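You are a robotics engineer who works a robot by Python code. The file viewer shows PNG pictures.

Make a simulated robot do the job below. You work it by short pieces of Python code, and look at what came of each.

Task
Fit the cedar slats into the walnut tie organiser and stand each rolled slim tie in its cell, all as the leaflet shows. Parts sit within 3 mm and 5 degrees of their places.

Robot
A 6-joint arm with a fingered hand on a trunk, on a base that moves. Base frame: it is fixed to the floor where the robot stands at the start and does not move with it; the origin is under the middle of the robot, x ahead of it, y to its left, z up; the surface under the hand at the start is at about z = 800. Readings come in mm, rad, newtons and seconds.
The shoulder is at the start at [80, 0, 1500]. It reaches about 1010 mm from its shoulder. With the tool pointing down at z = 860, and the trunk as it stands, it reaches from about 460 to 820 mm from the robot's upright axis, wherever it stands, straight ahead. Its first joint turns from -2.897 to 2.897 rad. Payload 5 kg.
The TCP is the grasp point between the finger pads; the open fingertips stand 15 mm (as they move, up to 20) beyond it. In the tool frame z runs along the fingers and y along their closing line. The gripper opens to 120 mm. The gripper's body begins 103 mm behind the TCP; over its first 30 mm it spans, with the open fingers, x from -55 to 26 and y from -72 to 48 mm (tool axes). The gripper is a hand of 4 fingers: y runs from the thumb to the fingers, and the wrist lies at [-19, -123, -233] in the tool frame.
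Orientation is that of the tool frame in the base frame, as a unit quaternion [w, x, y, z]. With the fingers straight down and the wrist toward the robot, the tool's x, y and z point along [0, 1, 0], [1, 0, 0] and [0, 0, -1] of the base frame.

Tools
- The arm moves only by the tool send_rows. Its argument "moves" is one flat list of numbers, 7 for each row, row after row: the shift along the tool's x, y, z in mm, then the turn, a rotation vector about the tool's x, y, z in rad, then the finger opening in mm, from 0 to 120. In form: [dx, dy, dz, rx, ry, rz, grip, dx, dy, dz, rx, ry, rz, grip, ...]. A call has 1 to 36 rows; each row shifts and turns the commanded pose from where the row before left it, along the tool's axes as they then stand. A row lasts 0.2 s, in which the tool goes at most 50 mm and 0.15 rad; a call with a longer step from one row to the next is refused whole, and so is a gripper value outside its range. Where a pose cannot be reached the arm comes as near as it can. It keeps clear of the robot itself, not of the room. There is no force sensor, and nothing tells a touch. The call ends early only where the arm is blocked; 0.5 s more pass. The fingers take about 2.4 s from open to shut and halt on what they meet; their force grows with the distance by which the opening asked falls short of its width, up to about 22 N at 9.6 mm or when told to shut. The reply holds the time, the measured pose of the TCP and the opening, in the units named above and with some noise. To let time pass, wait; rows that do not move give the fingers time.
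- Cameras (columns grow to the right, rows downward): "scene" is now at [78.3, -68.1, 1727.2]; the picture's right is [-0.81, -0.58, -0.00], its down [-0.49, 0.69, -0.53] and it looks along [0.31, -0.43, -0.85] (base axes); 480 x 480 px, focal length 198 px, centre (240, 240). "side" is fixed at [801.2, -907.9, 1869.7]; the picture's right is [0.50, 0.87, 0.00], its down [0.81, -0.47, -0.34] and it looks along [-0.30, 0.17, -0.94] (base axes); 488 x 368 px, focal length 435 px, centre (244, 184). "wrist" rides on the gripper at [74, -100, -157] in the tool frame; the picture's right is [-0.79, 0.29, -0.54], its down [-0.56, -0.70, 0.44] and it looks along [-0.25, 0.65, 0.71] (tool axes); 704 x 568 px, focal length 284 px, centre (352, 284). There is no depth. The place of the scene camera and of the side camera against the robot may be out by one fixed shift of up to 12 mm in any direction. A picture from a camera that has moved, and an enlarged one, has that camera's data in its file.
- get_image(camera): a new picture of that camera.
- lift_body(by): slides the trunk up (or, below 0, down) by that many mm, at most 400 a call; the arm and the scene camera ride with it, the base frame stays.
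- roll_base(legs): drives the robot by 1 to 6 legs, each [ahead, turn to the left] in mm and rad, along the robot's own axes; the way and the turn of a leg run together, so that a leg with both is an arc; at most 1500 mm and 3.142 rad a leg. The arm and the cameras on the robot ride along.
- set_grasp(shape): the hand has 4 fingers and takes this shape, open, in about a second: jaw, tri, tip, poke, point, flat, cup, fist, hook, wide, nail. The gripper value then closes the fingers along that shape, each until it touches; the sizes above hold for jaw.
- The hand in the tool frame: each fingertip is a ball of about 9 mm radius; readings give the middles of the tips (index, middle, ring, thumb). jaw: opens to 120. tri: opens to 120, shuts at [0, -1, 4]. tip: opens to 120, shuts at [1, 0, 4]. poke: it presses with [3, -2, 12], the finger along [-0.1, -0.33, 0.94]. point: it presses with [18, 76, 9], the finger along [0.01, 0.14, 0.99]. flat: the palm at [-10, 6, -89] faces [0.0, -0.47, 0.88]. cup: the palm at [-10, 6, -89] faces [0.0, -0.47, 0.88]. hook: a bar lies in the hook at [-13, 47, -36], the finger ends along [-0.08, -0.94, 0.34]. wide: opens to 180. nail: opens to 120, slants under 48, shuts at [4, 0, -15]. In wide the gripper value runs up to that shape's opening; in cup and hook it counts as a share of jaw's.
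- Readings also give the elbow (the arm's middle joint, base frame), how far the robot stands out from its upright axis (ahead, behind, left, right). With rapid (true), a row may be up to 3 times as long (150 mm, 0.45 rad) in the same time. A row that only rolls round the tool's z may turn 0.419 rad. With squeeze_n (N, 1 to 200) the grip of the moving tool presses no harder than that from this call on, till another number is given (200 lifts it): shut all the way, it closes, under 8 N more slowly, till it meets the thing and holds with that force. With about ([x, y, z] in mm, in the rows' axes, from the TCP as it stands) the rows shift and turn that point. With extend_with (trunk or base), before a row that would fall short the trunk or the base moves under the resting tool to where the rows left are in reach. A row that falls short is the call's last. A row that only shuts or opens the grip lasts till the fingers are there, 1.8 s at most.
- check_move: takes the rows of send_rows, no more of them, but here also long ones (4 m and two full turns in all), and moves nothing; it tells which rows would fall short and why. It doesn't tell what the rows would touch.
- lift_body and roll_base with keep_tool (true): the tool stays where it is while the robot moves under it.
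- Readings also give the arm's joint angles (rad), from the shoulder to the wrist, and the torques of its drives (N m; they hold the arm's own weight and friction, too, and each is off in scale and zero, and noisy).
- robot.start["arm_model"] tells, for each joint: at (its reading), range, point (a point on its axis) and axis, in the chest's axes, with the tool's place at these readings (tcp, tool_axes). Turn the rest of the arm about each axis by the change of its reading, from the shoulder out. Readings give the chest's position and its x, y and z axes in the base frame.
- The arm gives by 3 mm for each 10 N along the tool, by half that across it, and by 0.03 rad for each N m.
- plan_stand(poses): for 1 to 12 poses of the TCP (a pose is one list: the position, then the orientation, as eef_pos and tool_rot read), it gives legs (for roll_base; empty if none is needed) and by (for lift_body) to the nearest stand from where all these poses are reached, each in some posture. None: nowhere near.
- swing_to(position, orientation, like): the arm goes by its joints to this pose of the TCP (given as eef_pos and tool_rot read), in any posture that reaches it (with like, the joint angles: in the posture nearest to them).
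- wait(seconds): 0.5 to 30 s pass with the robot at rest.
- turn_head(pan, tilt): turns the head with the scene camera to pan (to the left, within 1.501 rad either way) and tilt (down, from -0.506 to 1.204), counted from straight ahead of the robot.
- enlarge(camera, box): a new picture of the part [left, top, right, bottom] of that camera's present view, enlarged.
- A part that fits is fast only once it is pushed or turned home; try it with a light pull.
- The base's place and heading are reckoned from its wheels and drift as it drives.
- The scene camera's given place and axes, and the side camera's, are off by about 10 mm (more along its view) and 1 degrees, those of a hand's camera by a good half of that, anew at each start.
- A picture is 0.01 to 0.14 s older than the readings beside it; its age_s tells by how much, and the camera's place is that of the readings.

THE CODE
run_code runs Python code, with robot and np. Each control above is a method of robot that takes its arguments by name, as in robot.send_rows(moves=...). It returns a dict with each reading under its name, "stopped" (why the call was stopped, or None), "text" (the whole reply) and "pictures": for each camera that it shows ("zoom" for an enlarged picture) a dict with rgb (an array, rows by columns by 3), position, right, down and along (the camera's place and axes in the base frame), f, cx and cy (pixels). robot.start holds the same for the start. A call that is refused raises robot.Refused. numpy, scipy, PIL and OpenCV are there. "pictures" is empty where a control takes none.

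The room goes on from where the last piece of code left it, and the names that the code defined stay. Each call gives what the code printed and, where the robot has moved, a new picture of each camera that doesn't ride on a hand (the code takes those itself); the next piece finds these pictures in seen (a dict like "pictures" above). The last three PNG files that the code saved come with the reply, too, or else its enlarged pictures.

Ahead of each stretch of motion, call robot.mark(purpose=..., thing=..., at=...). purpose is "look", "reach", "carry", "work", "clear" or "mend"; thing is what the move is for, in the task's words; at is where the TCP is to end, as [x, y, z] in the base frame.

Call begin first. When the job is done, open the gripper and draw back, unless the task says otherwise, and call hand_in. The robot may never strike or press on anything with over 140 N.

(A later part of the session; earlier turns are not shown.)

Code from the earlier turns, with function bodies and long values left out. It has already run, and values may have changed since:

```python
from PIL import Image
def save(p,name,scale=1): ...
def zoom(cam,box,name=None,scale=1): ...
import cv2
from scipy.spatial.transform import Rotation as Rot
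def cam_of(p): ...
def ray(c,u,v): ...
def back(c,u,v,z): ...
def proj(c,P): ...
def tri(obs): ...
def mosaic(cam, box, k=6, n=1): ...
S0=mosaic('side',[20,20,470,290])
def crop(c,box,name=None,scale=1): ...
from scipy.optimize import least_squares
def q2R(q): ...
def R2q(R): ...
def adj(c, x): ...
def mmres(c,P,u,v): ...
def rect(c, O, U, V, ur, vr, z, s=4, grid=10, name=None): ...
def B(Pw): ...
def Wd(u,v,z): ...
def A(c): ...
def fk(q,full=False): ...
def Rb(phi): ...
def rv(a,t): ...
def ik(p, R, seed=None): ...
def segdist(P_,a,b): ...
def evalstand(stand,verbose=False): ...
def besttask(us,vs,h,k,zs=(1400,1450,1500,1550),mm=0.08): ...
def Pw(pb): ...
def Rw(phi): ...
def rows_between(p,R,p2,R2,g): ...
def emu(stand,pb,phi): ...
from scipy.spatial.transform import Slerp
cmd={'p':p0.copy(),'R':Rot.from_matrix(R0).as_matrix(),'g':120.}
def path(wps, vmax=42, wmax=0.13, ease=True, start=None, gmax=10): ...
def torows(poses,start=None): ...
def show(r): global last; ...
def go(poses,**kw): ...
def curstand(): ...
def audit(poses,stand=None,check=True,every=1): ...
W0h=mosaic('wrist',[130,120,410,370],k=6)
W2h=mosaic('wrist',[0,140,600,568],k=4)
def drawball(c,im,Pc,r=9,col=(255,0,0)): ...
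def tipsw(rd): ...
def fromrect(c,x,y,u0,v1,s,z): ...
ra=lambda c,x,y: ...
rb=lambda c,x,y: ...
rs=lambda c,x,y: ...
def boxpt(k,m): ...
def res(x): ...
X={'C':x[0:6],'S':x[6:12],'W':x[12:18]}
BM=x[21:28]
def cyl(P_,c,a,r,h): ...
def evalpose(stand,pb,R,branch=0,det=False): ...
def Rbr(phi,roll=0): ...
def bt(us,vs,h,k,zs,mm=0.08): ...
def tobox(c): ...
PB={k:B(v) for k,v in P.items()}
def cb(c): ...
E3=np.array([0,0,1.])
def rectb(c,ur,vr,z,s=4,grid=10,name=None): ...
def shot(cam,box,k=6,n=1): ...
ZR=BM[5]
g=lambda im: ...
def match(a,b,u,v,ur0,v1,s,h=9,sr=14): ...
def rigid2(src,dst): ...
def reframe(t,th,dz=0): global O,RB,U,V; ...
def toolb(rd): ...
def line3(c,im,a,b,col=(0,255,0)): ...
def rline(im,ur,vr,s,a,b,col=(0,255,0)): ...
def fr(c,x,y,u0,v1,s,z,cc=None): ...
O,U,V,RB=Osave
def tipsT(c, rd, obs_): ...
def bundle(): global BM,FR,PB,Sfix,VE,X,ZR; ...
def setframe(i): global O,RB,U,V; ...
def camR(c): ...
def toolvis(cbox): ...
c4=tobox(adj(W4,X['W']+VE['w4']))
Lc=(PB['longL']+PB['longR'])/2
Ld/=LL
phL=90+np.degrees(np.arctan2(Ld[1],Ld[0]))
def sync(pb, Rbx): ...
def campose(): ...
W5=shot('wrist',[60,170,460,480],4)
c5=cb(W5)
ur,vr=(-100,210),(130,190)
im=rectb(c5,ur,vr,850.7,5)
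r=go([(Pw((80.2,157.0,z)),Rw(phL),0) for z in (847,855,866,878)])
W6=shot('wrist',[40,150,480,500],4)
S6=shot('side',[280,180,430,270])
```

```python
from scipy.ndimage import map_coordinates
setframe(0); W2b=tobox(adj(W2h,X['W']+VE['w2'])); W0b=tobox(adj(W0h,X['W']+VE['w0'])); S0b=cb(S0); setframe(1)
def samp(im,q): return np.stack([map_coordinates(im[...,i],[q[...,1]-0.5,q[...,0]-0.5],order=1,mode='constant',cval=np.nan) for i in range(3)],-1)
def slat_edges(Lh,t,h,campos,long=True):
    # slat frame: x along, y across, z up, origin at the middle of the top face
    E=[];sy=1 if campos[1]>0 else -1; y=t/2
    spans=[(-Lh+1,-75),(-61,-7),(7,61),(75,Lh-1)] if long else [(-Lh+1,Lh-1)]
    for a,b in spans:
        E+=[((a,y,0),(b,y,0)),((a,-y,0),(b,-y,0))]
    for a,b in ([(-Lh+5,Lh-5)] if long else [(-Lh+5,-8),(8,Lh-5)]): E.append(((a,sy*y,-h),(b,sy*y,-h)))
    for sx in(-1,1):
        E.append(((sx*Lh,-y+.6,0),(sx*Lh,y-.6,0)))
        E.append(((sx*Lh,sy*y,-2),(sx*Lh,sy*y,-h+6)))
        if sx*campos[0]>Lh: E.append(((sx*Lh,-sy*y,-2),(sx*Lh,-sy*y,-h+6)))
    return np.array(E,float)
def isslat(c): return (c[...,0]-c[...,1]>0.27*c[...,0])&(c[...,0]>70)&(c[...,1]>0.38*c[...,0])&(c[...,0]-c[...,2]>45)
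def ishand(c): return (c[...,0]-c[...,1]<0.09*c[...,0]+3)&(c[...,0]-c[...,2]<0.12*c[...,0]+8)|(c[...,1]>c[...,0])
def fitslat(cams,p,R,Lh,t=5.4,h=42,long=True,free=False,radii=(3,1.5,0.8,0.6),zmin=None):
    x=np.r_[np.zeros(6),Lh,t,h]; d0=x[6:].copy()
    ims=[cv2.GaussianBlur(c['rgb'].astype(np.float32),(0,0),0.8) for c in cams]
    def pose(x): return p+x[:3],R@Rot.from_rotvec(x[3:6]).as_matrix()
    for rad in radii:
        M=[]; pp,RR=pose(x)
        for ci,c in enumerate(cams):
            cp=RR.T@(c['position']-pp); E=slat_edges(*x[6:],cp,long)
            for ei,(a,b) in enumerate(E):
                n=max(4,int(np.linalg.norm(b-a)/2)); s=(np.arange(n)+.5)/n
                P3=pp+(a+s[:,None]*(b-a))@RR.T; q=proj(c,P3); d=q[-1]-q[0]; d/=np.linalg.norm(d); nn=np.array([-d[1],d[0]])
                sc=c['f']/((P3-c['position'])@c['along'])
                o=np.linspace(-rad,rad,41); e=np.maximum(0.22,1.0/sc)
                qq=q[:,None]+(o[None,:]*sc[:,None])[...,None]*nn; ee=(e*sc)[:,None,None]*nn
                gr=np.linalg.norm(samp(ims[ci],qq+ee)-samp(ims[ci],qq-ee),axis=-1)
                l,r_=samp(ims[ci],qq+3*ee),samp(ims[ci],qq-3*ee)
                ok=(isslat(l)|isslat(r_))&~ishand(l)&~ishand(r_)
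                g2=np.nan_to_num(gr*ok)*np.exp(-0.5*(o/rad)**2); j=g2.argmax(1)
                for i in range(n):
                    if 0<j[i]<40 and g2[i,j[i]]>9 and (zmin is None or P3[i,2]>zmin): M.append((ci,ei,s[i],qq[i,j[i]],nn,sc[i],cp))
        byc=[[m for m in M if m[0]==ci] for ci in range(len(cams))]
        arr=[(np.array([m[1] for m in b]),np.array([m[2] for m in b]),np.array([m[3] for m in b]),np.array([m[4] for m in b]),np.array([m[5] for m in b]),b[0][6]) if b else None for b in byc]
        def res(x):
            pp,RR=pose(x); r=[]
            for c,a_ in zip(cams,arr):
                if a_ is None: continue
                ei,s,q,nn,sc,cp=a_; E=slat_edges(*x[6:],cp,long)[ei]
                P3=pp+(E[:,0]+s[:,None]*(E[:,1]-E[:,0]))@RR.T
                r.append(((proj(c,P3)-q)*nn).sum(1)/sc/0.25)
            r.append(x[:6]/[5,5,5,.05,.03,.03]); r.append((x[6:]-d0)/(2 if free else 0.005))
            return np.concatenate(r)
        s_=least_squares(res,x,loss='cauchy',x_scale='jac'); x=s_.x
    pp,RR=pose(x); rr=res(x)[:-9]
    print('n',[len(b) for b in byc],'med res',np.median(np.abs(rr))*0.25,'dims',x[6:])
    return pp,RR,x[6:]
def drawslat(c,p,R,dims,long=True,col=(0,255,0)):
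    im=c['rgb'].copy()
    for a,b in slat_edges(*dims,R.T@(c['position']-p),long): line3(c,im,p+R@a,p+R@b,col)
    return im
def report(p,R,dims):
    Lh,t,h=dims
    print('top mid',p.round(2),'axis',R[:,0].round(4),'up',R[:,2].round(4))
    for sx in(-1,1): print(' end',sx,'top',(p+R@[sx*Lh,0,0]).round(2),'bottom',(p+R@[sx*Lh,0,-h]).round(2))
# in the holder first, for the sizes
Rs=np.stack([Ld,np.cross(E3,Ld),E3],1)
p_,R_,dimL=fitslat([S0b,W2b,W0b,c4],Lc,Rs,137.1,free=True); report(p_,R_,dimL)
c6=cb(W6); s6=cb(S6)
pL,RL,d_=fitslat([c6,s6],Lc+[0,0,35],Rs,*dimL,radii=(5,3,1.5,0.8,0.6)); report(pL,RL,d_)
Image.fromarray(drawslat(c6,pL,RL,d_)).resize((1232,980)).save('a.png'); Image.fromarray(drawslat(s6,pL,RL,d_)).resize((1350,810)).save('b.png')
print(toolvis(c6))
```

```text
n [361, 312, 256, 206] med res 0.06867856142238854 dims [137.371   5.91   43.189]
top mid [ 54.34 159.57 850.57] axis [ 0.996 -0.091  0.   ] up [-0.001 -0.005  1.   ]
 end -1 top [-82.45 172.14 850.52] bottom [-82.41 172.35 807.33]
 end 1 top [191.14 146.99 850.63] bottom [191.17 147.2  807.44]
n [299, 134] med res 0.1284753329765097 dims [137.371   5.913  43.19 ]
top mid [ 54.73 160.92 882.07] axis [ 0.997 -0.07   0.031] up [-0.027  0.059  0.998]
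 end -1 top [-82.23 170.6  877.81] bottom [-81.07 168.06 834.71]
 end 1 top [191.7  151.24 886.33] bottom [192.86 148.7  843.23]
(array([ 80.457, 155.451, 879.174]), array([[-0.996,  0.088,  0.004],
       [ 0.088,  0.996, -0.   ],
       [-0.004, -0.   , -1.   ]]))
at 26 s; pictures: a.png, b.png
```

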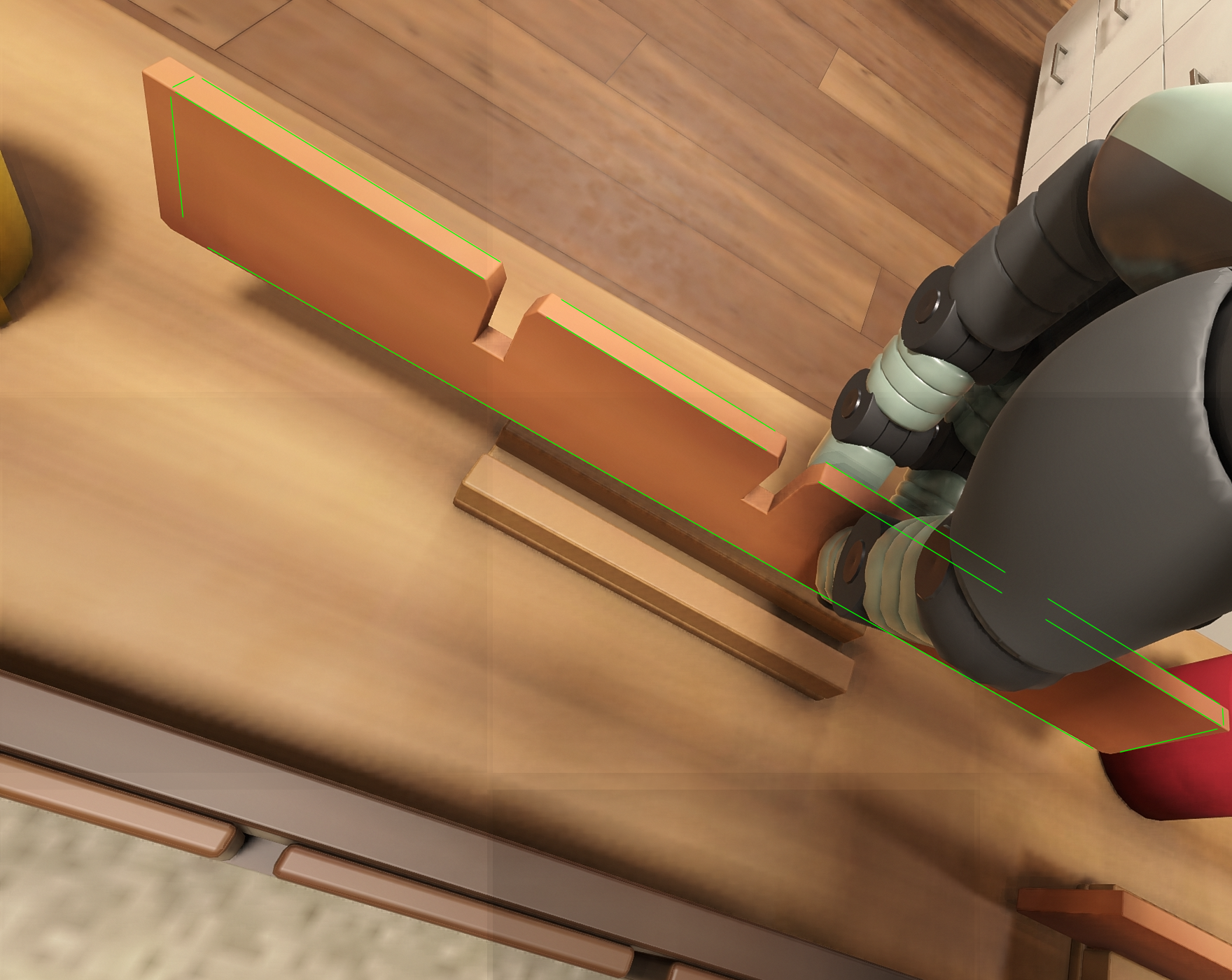

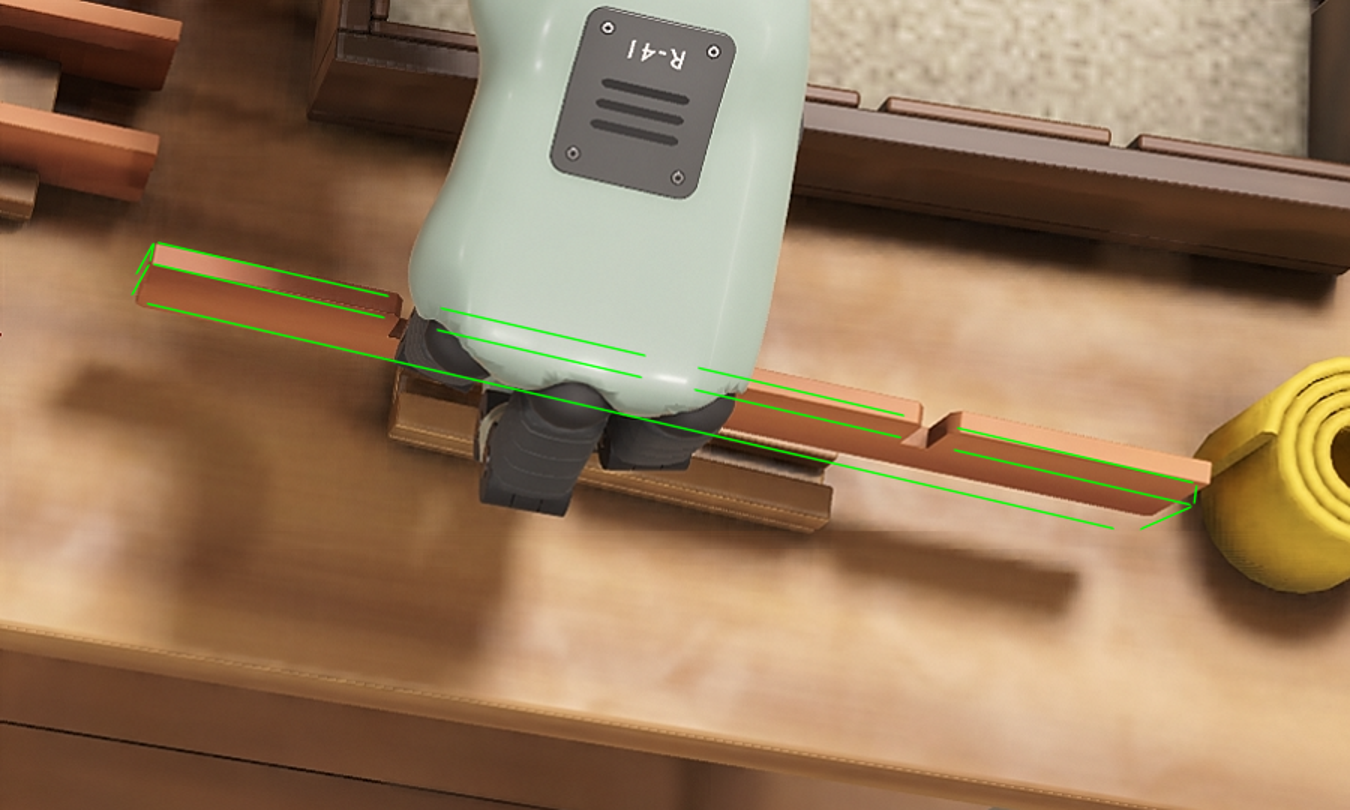

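```python
def initslat(a,b,up=E3):
    ax=(b-a)/np.linalg.norm(b-a); y=np.cross(up,ax);y/=np.linalg.norm(y); return (a+b)/2,np.stack([ax,y,np.cross(ax,y)],1)
a,e1=tri([(c6,155.5/.7,65/.7),(s6,1210/1.5,473/1.5)]); b,e2=tri([(c6,1230/.7,719/.7),(s6,154/1.5,254/1.5)]); print(a,e1,b,e2)
pL,RL,d_=fitslat([c6,s6],*initslat(a,b),*dimL,radii=(2.5,1.5,0.8,0.6)); report(pL,RL,d_)
Image.fromarray(drawslat(c6,pL,RL,d_)).resize((1232,980)).save('a.png'); Image.fromarray(drawslat(s6,pL,RL,d_)).resize((1350,810)).save('b.png')
```

```text
[-83.38  166.271 884.27 ] [np.float64(0.11925073516951944), np.float64(0.11925073516950008)] [191.711 151.267 887.873] [np.float64(0.885863515635608), np.float64(0.8858635156355555)]
n [306, 260] med res 0.04377030038565265 dims [137.37    5.909  43.915]
top mid [ 53.89 158.84 885.26] axis [ 0.999 -0.054  0.004] up [-0.003  0.035  0.999]
 end -1 top [-83.28 166.29 884.64] bottom [-83.16 164.75 840.75]
 end 1 top [191.05 151.38 885.88] bottom [191.17 149.85 842.  ]
at 26 s; pictures: a.png, b.png
```

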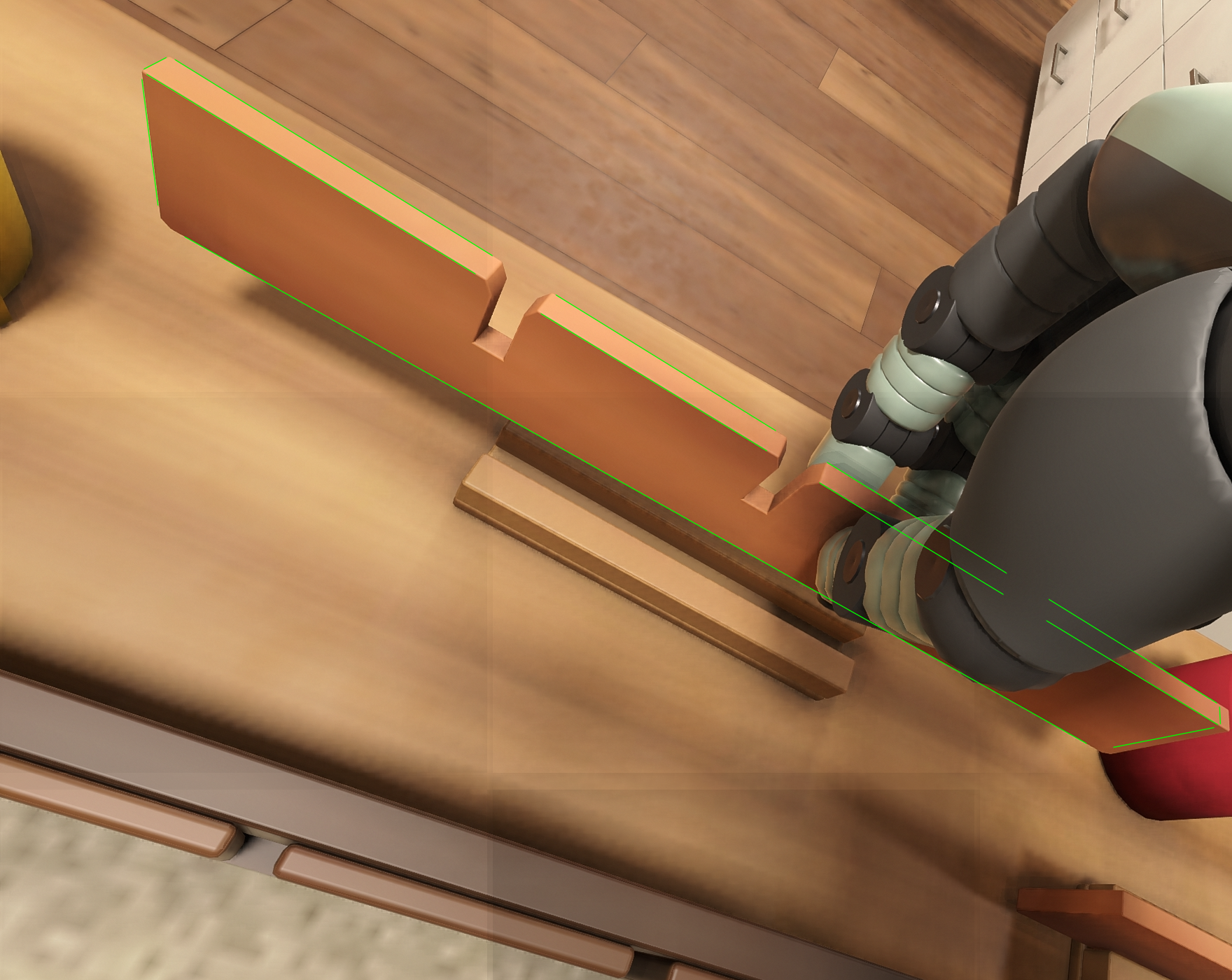

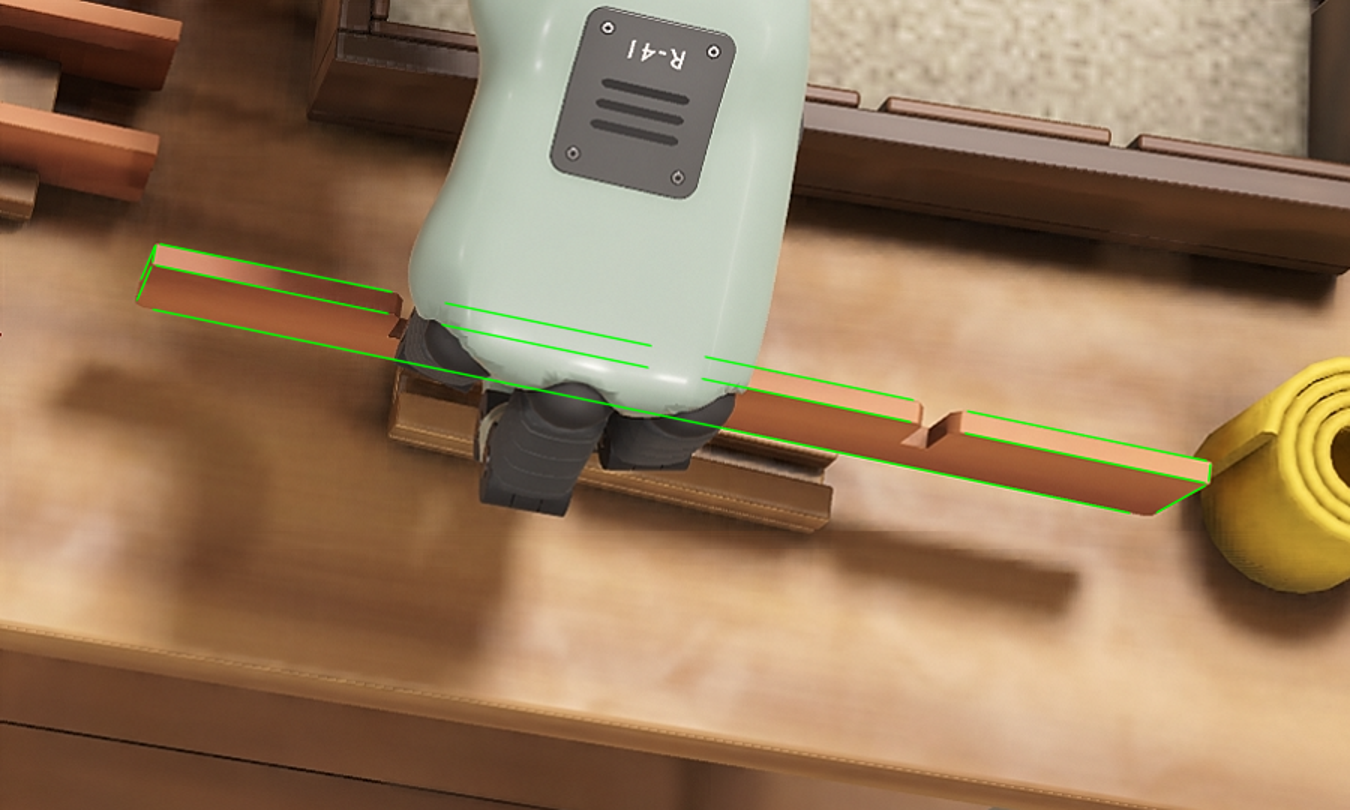

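```python
dimL=np.array([137.4,5.9,44.0])
def toolfor(ps_,Rs_,pd,Rd,pt=None,Rt=None):
    # tool pose (base frame) that brings the held thing from (ps_,Rs_) to (pd,Rd), all in the box frame
    pt=B(cmd['p']) if pt is None else pt; Rt=RB.T@cmd['R'] if Rt is None else Rt
    D=Rd@Rs_.T; return Pw(np.array(pd,float)+D@(pt-ps_)),RB@D@Rt
pt=np.array([79.6,156.2,878.3])
cmd['p']=Pw(pt)
pT,RT=toolfor(pL,RL,(0,0,ZR+44+6),np.eye(3)); print(B(pT))
inhand=((RB.T@cmd['R']).T@(pL-pt),(RB.T@cmd['R']).T@RL)
Rm=Slerp([0,1],Rot.from_matrix([cmd['R'],RT]))
ps=path([(Pw((78,152,905)),Rm(0.1).as_matrix(),0),(Pw((62,105,922)),Rm(0.45).as_matrix(),0),(Pw((33,25,917)),Rm(0.95).as_matrix(),0),(pT,RT,0)],vmax=28)
audit(ps)
r=go(ps)
W7=shot('wrist',[0,130,500,568],4); S7=shot('side',[305,110,455,220]); save(W7,'a.png',0.7); save(S7,'b.png',1.6)
```

```text
[ 25.785  -0.991 899.064]
(array([ 79., 155., 891.]), (array([-0.73,  0.41,  0.  ,  1.21, -0.19, -1.01,  0.32]), 106))
(array([ 75., 144., 912.]), (array([-0.74,  0.38,  0.  ,  1.33, -0.19, -1.08,  0.31]), 108))
(array([ 68., 121., 920.]), (array([-0.76,  0.32,  0.  ,  1.44, -0.19, -1.13,  0.31]), 103))
(array([ 59.,  97., 922.]), (array([-0.79,  0.26,  0.  ,  1.52, -0.2 , -1.15,  0.33]), 100))
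(array([ 50.,  73., 921.]), (array([-0.82,  0.21,  0.  ,  1.6 , -0.21, -1.17,  0.35]), 101))
(array([ 41.,  49., 920.]), (array([-0.85,  0.15,  0.  ,  1.66, -0.23, -1.18,  0.37]), 101))
(array([ 33.,  25., 917.]), (array([-0.88,  0.1 ,  0.  ,  1.72, -0.25, -1.19,  0.4 ]), 101))
(array([ 27.,   5., 904.]), (array([-0.92,  0.05,  0.  ,  1.74, -0.27, -1.16,  0.43]), 91))
(array([ 26.,  -1., 899.]), (array([-0.92,  0.04,  0.  ,  1.74, -0.27, -1.15,  0.44]), 85))
every row is in reach
fingertips at the last pose, as now bent (base frame): [[599.0, -445.0, 894.0], [584.0, -464.0, 895.0], [555.0, -468.0, 976.0], [576.0, -442.0, 895.0]]
t 28.0 stopped None box [ 25.3  -1.6 898.1] err(box) [-0.44 -0.57 -0.96] rot err [-0.001  0.001  0.002] w 1.6 
 q [-0.925, 0.04, 0.0, 1.735, -0.278, -1.15, 0.447] chest [66.3, -183.9, 1500.8] 
 tips [[11.6, 8.9, 5.1], [-11.3, 10.2, 4.2], [-33.2, -6.3, -77.9], [0.5, -9.6, 3.3]]
at 28 s; pictures: scene, side, a.png, b.png
```

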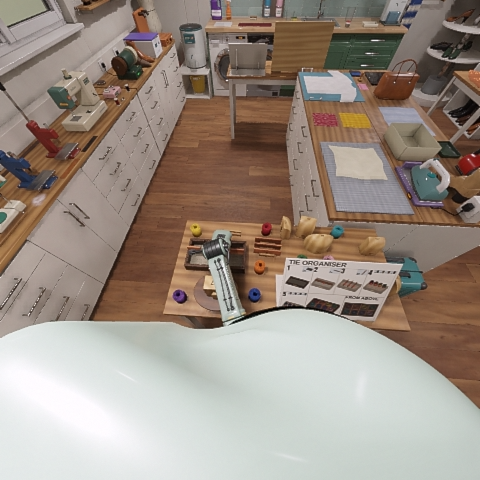

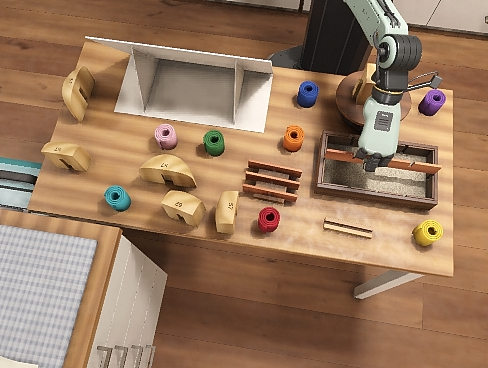

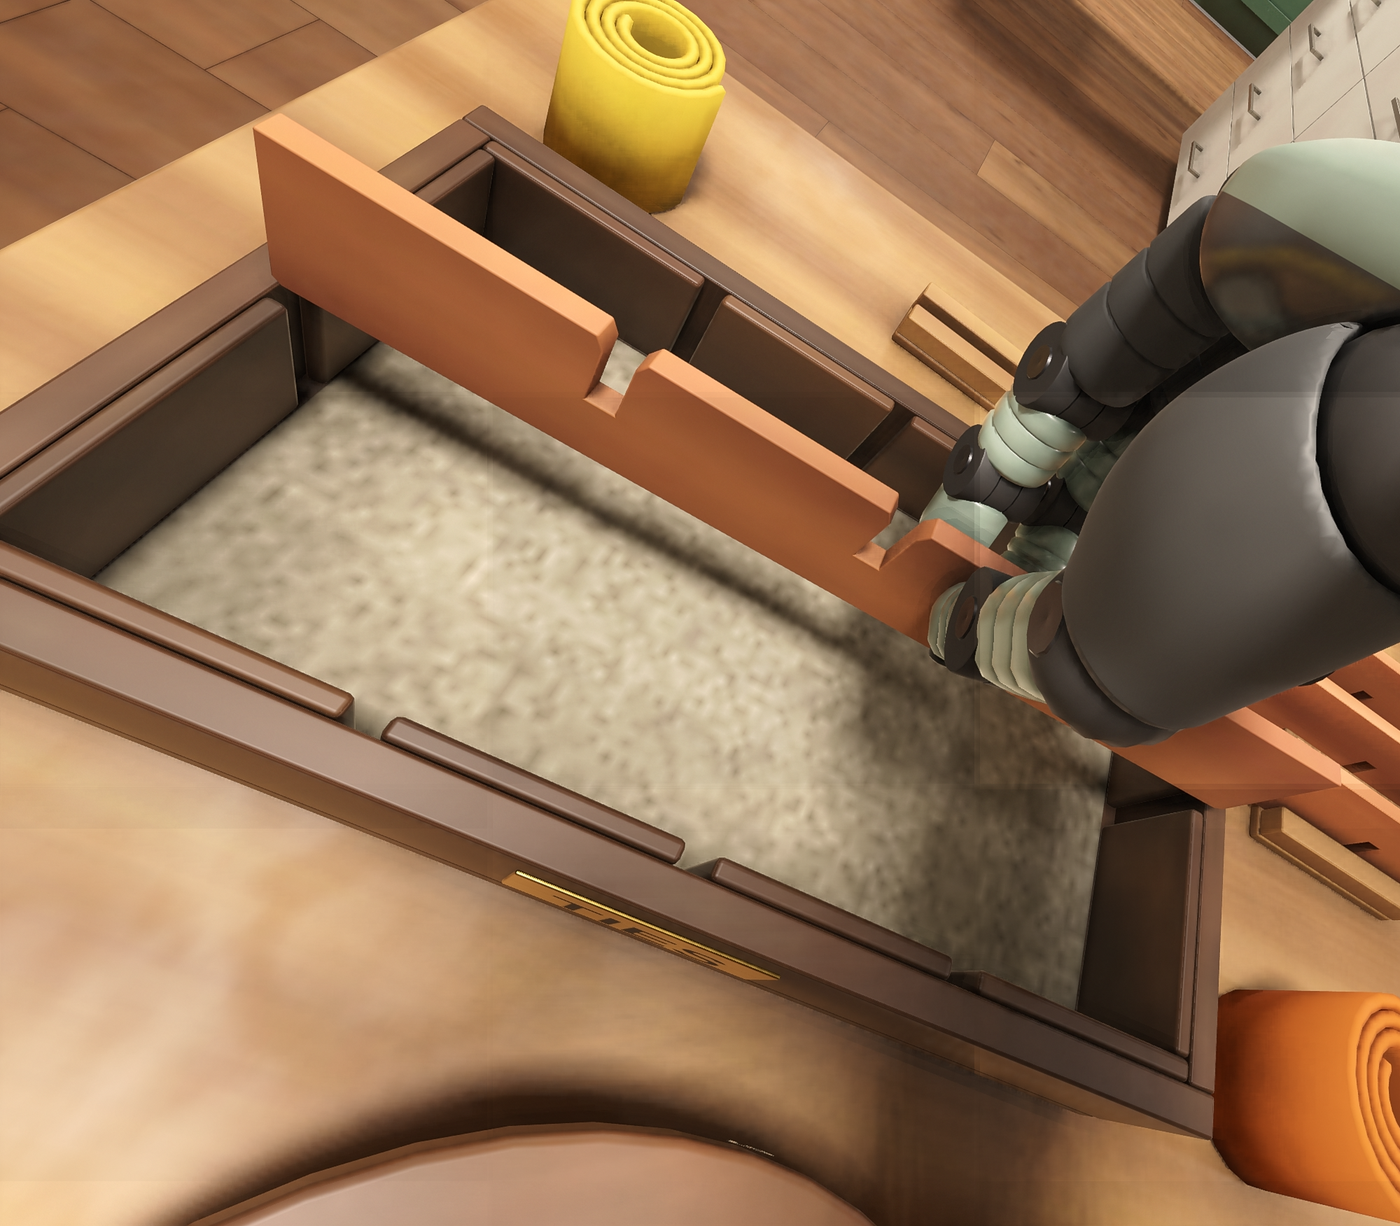

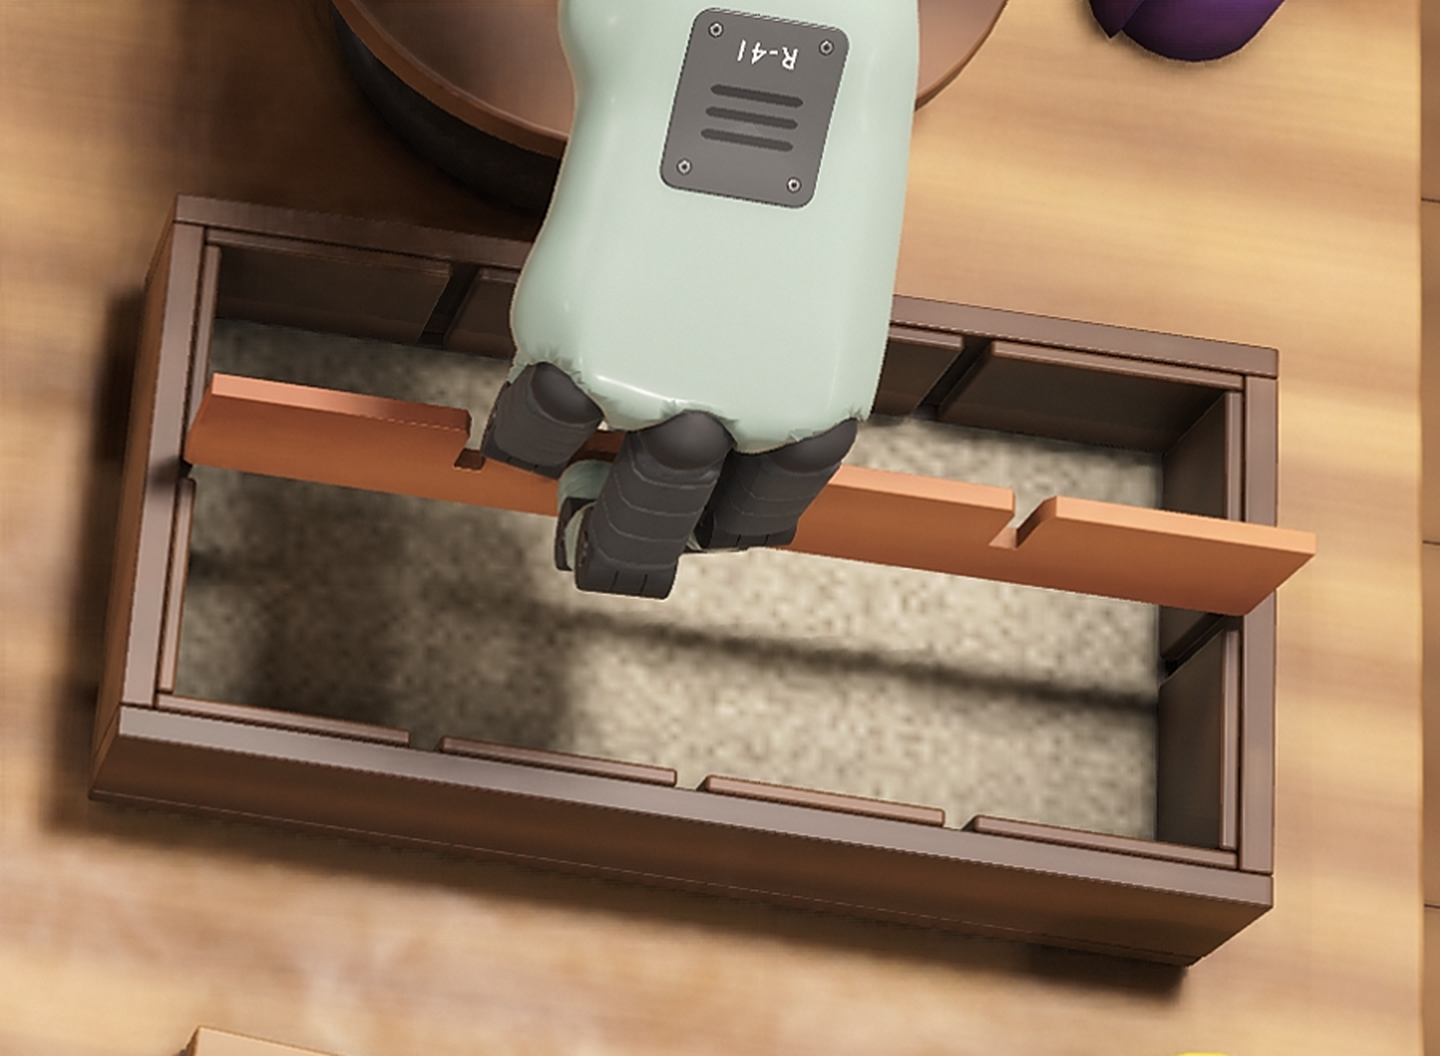

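```python
def hp(im,s):
    g_=np.log(cv2.cvtColor(im,cv2.COLOR_RGB2GRAY).astype(np.float32)+10)
    return cv2.GaussianBlur(g_,(0,0),0.6*s)-cv2.GaussianBlur(g_,(0,0),3*s)
UR,VR=(-150,150),(-85,85)
def floor(c,z): return hp(rectb(c,UR,VR,z,3,0),3)
grid=[(u,v) for u in range(-120,121,15) for v in range(-52,53,15)]
for z in(812,813):
    fa=floor(W2b,z)
    for n,c in(('S',S0b),('W0',W0b)):
        fb=floor(c,z); D=[match(fa,fb,u,v,UR[0],VR[1],3,h=8,sr=4) for u,v in grid]; D=np.array([d for d,s in D if s>0.75]); print(z,n,len(D),np.median(D,0),D.std(0))
```

```text
812 S 112 [-0.193 -0.528] [0.144 0.088]
812 W0 78 [-0.708  0.657] [0.14  0.064]
813 S 111 [0.047 0.087] [0.092 0.105]
813 W0 78 [-0.008  0.042] [0.114 0.059]
at 28 s; pictures: none, as the robot has not moved
```

```python
ZF=812.95
FA=floor(W2b,ZF); FS=floor(S0b,ZF)
def locate(c,verbose=True,extra=()):
    # refine a box-frame camera on the felt
    c1=c
    for it in range(2):
        fb=floor(c1,ZF); M=[]
        for u,v in [(u,v) for u in range(-123,124,10) for v in range(-55,56,10)]:
            ref=FA if (u>-112 and v>-50 or u>-90) and u<105 else FS
            d,s=match(ref,fb,u,v,UR[0],VR[1],3,h=6,sr=4 if it==0 else 2)
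            if s>0.8: M.append((np.array([u,v,ZF]),proj(c1,np.array([u+d[0],v+d[1],ZF]))))
        if len(M)<4: print('felt not seen',len(M)); return c
        P3=np.array([m[0] for m in M]);q=np.array([m[1] for m in M])
        def res(x):
            cc=adj(c,x); r=[((proj(cc,P3)-q)*(((P3-cc['position'])@cc['along'])/cc['f'])[:,None]).ravel()/0.2,x/[1,1,1,.002,.002,.002]]
            for Pe,ue,ve_,sg in extra: r.append(mmres(cc,np.array(Pe,float),ue,ve_)/sg)
            return np.concatenate(r)
        s=least_squares(res,np.zeros(6),loss='cauchy',x_scale='jac'); c1=adj(c,s.x)
    if verbose: print('felt pts',len(M),'corr',s.x,'med',np.median(np.abs(res(s.x)))*0.2)
    return c1
def drawbox(c,im,col=(0,255,255)):
    a,b,ai,bi,pit,zr,zf=BM
    for s_ in(-1,1):
        line3(c,im,(-a,s_*b,zr),(a,s_*b,zr),col);line3(c,im,(s_*a,-b,zr),(s_*a,b,zr),col)
        for y in(-3.75,3.75): line3(c,im,(s_*ai,y,zr),(s_*(ai-4.5),y,zr),col)
        line3(c,im,(s_*ai,-3.75,zr),(s_*ai,3.75,zr),col)
        for k in(-1,0,1):
            for y in(-3.75,3.75): line3(c,im,(k*pit+y,s_*bi,zr),(k*pit+y,s_*(bi-4.5),zr),col)
            line3(c,im,(k*pit-3.75,s_*bi,zr),(k*pit+3.75,s_*bi,zr),col)
    return im
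def near(c,im,Pc,h=25,px=400):
    q=proj(c,np.array(Pc,float)); s=c['f']/((np.array(Pc)-c['position'])@c['along']); k=px/(2*h*s)
    M=np.array([[k,0,px/2-k*(q[0]-.5)],[0,k,px/2-k*(q[1]-.5)]]); return cv2.warpAffine(im,M,(px,px),flags=cv2.INTER_CUBIC)
c7=locate(cb(W7)); s7=cb(S7); locate(s7)
pL,RL,d_=fitslat([c7,s7],np.array([0,0,ZR+49.5]),np.eye(3),*dimL,radii=(2.5,1.5,0.8,0.6)); report(pL,RL,d_)
print(toolvis(c7)[0])
iw=drawbox(c7,drawslat(c7,pL,RL,d_)); is_=drawbox(s7,drawslat(s7,pL,RL,d_))
Image.fromarray(np.vstack([np.hstack([near(c,im,(sx*135,0,ZR+8),25,600) for sx in(-1,1)]) for c,im in((c7,iw),(s7,is_))])).save('a.png')
```

```text
felt pts 119 corr [-0.938  0.933  0.484  0.    -0.     0.001] med 0.041146142250545234
felt pts 94 corr [0.15  0.034 0.358 0.    0.    0.   ] med 0.051476224701298735
n [294, 272] med res 0.031727160986709746 dims [137.4     5.899  43.444]
top mid [  0.74  -0.26 905.64] axis [ 1. -0. -0.] up [0.    0.004 1.   ]
 end -1 top [-136.66   -0.2   905.65] bottom [-136.66   -0.36  862.2 ]
 end 1 top [138.14  -0.32 905.62] bottom [138.14  -0.48 862.18]
[ 26.322  -0.909 897.751]
at 28 s; pictures: a.png
```

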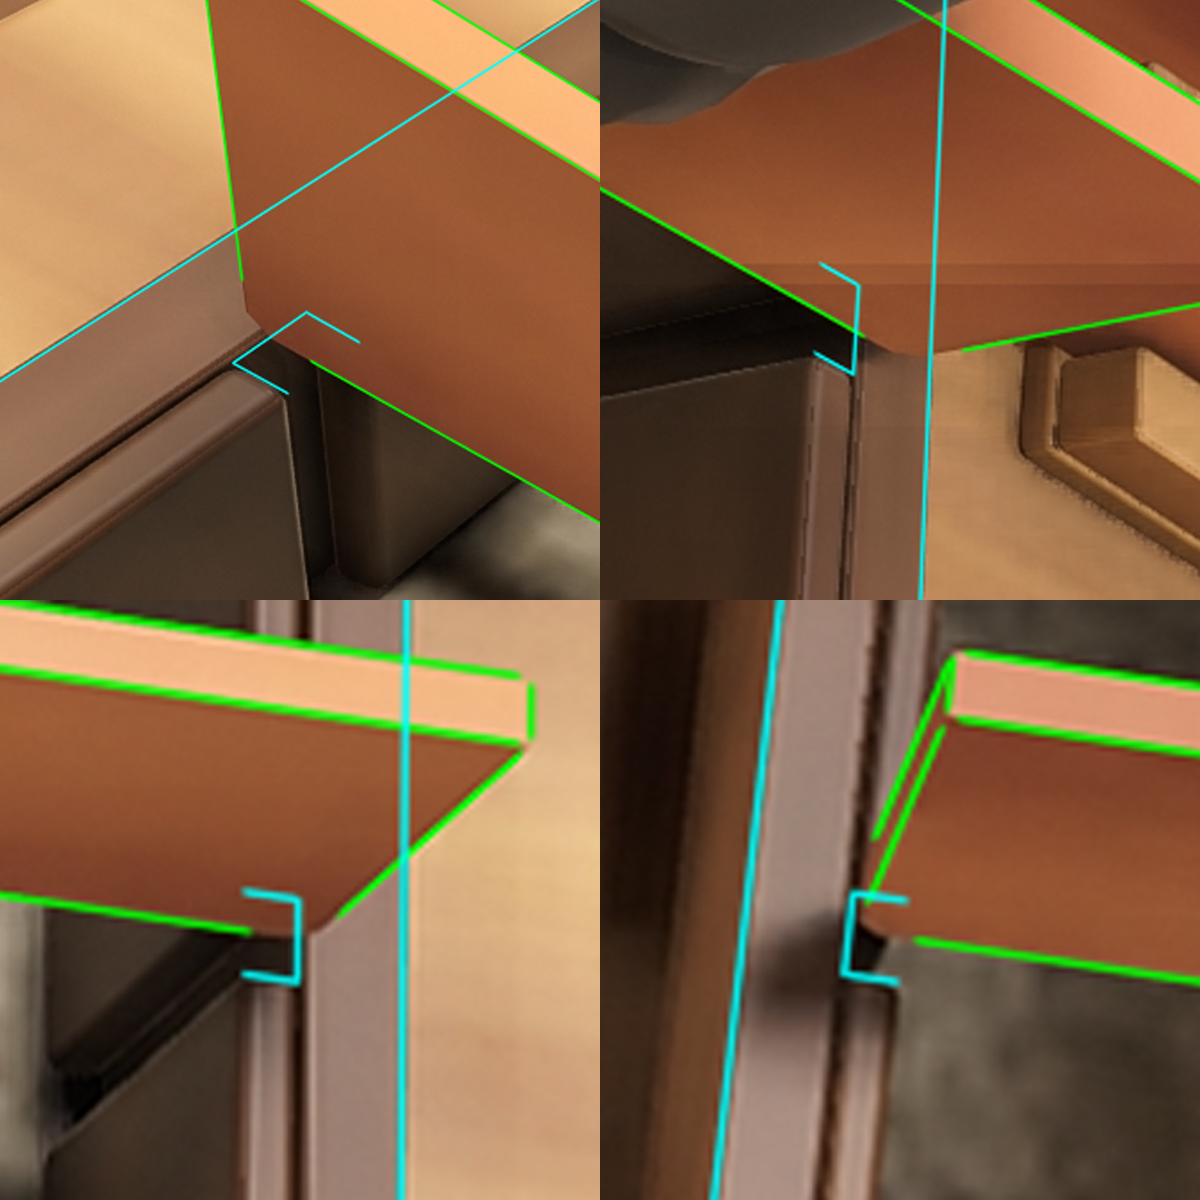

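```python
def shift(d,g=None,n=1,rot=None,about=None):
    d=np.array(d,float); out=[]
    for i in range(1,n+1):
        Rr=np.eye(3) if rot is None else Rot.from_rotvec(RB@np.array(rot)*i/n).as_matrix()
        c_=cmd['p'] if about is None else Pw(about)
        out.append((c_+Rr@(cmd['p']-c_)+RB@d*i/n,Rr@cmd['R'],cmd['g'] if g is None else g))
    return out
dimL[2]=43.4
def lookslat(p,R,dims,long=True,wbox=[0,130,500,568],sbox=[305,110,455,220],ends=None,zmin=None,radii=(2.5,1.5,0.8,0.6)):
    global cw,cs_
    cw=locate(cb(shot('wrist',wbox,4))); cs_=cb(shot('side',sbox))
    p,R,d_=fitslat([cw,cs_],np.array(p,float),R,*dims,long=long,radii=radii,zmin=zmin); report(p,R,d_)
    print('tool by vision',toolvis(cw)[0].round(2),'cmd',B(cmd['p']).round(2))
    iw=drawbox(cw,drawslat(cw,p,R,d_,long)); is_=drawbox(cs_,drawslat(cs_,p,R,d_,long))
    E=[p+R@[sx*(dims[0]-2),0,0] for sx in(-1,1)]
    Image.fromarray(np.vstack([np.hstack([near(c,im,(e[0],e[1],ZR+8),28,500) for e in E]) for c,im in((cw,iw),(cs_,is_))])).save('a.png')
    return p,R
r=go(shift((-0.7,0.4,-2.5))+shift((-0.7,0.4,-5.5))+shift((-0.7,0.4,-8)))
pL,RL=lookslat(pL+[-0.7,0.4,-8],RL,dimL)
```

```text
t 28.8 stopped None box [ 24.6   0.2 890.7] err(box) [-0.48  0.75 -0.36] rot err [-0.003 -0.003 -0.002] w 1.6 
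 q [-0.925, 0.042, 0.0, 1.712, -0.278, -1.131, 0.452] chest [66.1, -183.6, 1500.8] 
 tips [[11.6, 8.9, 5.1], [-11.3, 10.2, 4.2], [-33.2, -6.3, -77.9], [0.5, -9.6, 3.3]]
felt pts 107 corr [-1.22   0.26  -0.33   0.    -0.002 -0.001] med 0.03785247692042823
n [300, 269] med res 0.031688922222876816 dims [137.399   5.898  43.399]
top mid [  0.28   0.15 898.57] axis [ 1. -0.  0.] up [-0.     0.004  1.   ]
 end -1 top [-137.12    0.16  898.56] bottom [-137.12   -0.03  855.16]
 end 1 top [137.68   0.14 898.58] bottom [137.68  -0.06 855.18]
tool by vision [ 25.94  -0.29 890.39] cmd [ 25.09  -0.59 891.06]
at 29 s; pictures: scene, side, a.png
```

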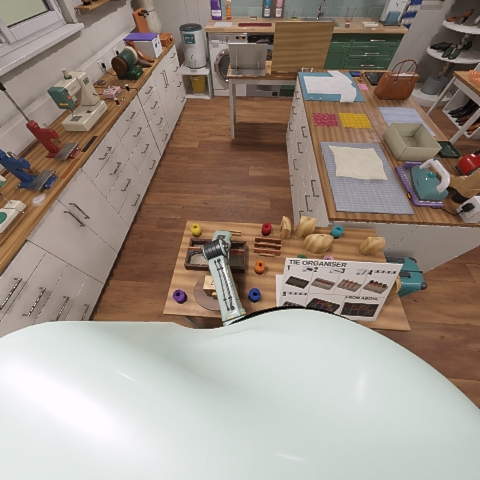

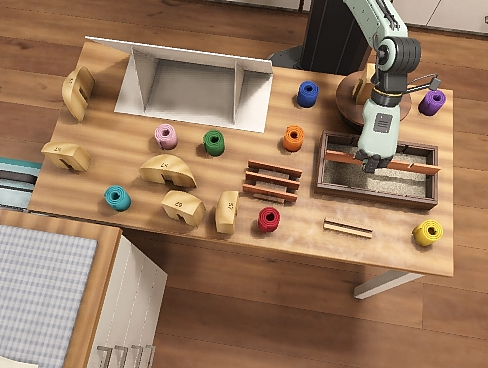

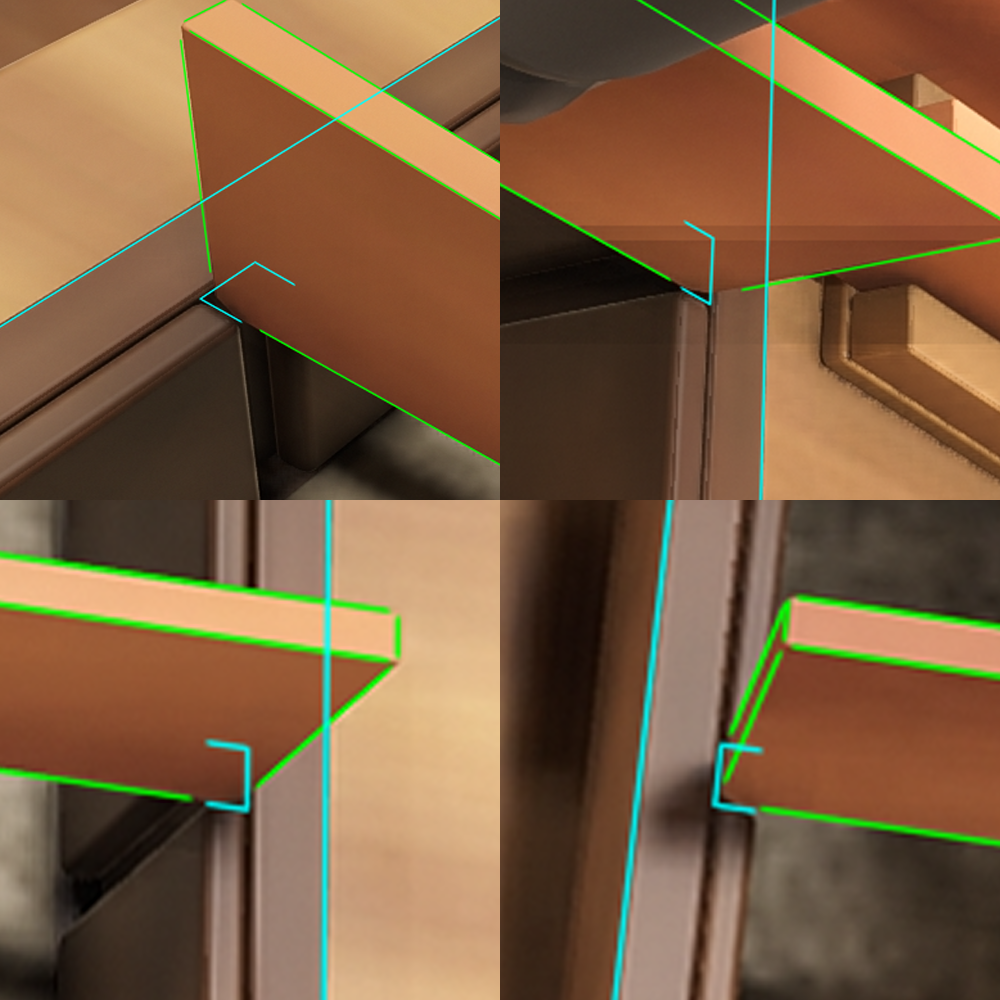

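```python
r=go([shift((-0.1,0,-z))[0] for z in(4,10,17,24,31,37,41,43.3)])
pL,RL=lookslat(np.array([0,0,856.4]),RL,dimL,zmin=830)
save(cw,'b.png',0.6)
```

```text
t 30.7 stopped None box [ 25.9   0.7 848.7] err(box) [0.88 1.25 0.94] rot err [-0.002 -0.001 -0.002] w 1.1 
 q [-0.923, 0.044, 0.0, 1.587, -0.297, -1.012, 0.49] chest [65.9, -183.5, 1500.9] 
 tips [[11.8, 8.1, 5.2], [-10.5, 8.6, 4.4], [-32.7, -5.0, -78.0], [0.7, -10.5, 3.2]]
felt pts 105 corr [-1.407 -0.498  0.75   0.001 -0.002 -0.002] med 0.05042978161708067
n [167, 139] med res 0.03843029484158246 dims [137.4     5.899  43.4  ]
top mid [ -0.06   0.39 856.64] axis [ 1. -0.  0.] up [-0.     0.005  1.   ]
 end -1 top [-137.46    0.4   856.6 ] bottom [-137.44    0.19  813.2 ]
 end 1 top [137.34   0.38 856.68] bottom [137.35   0.17 813.28]
tool by vision [ 25.93   0.89 848.29] cmd [ 24.99  -0.59 847.76]
at 31 s; pictures: scene, side, a.png, b.png
```

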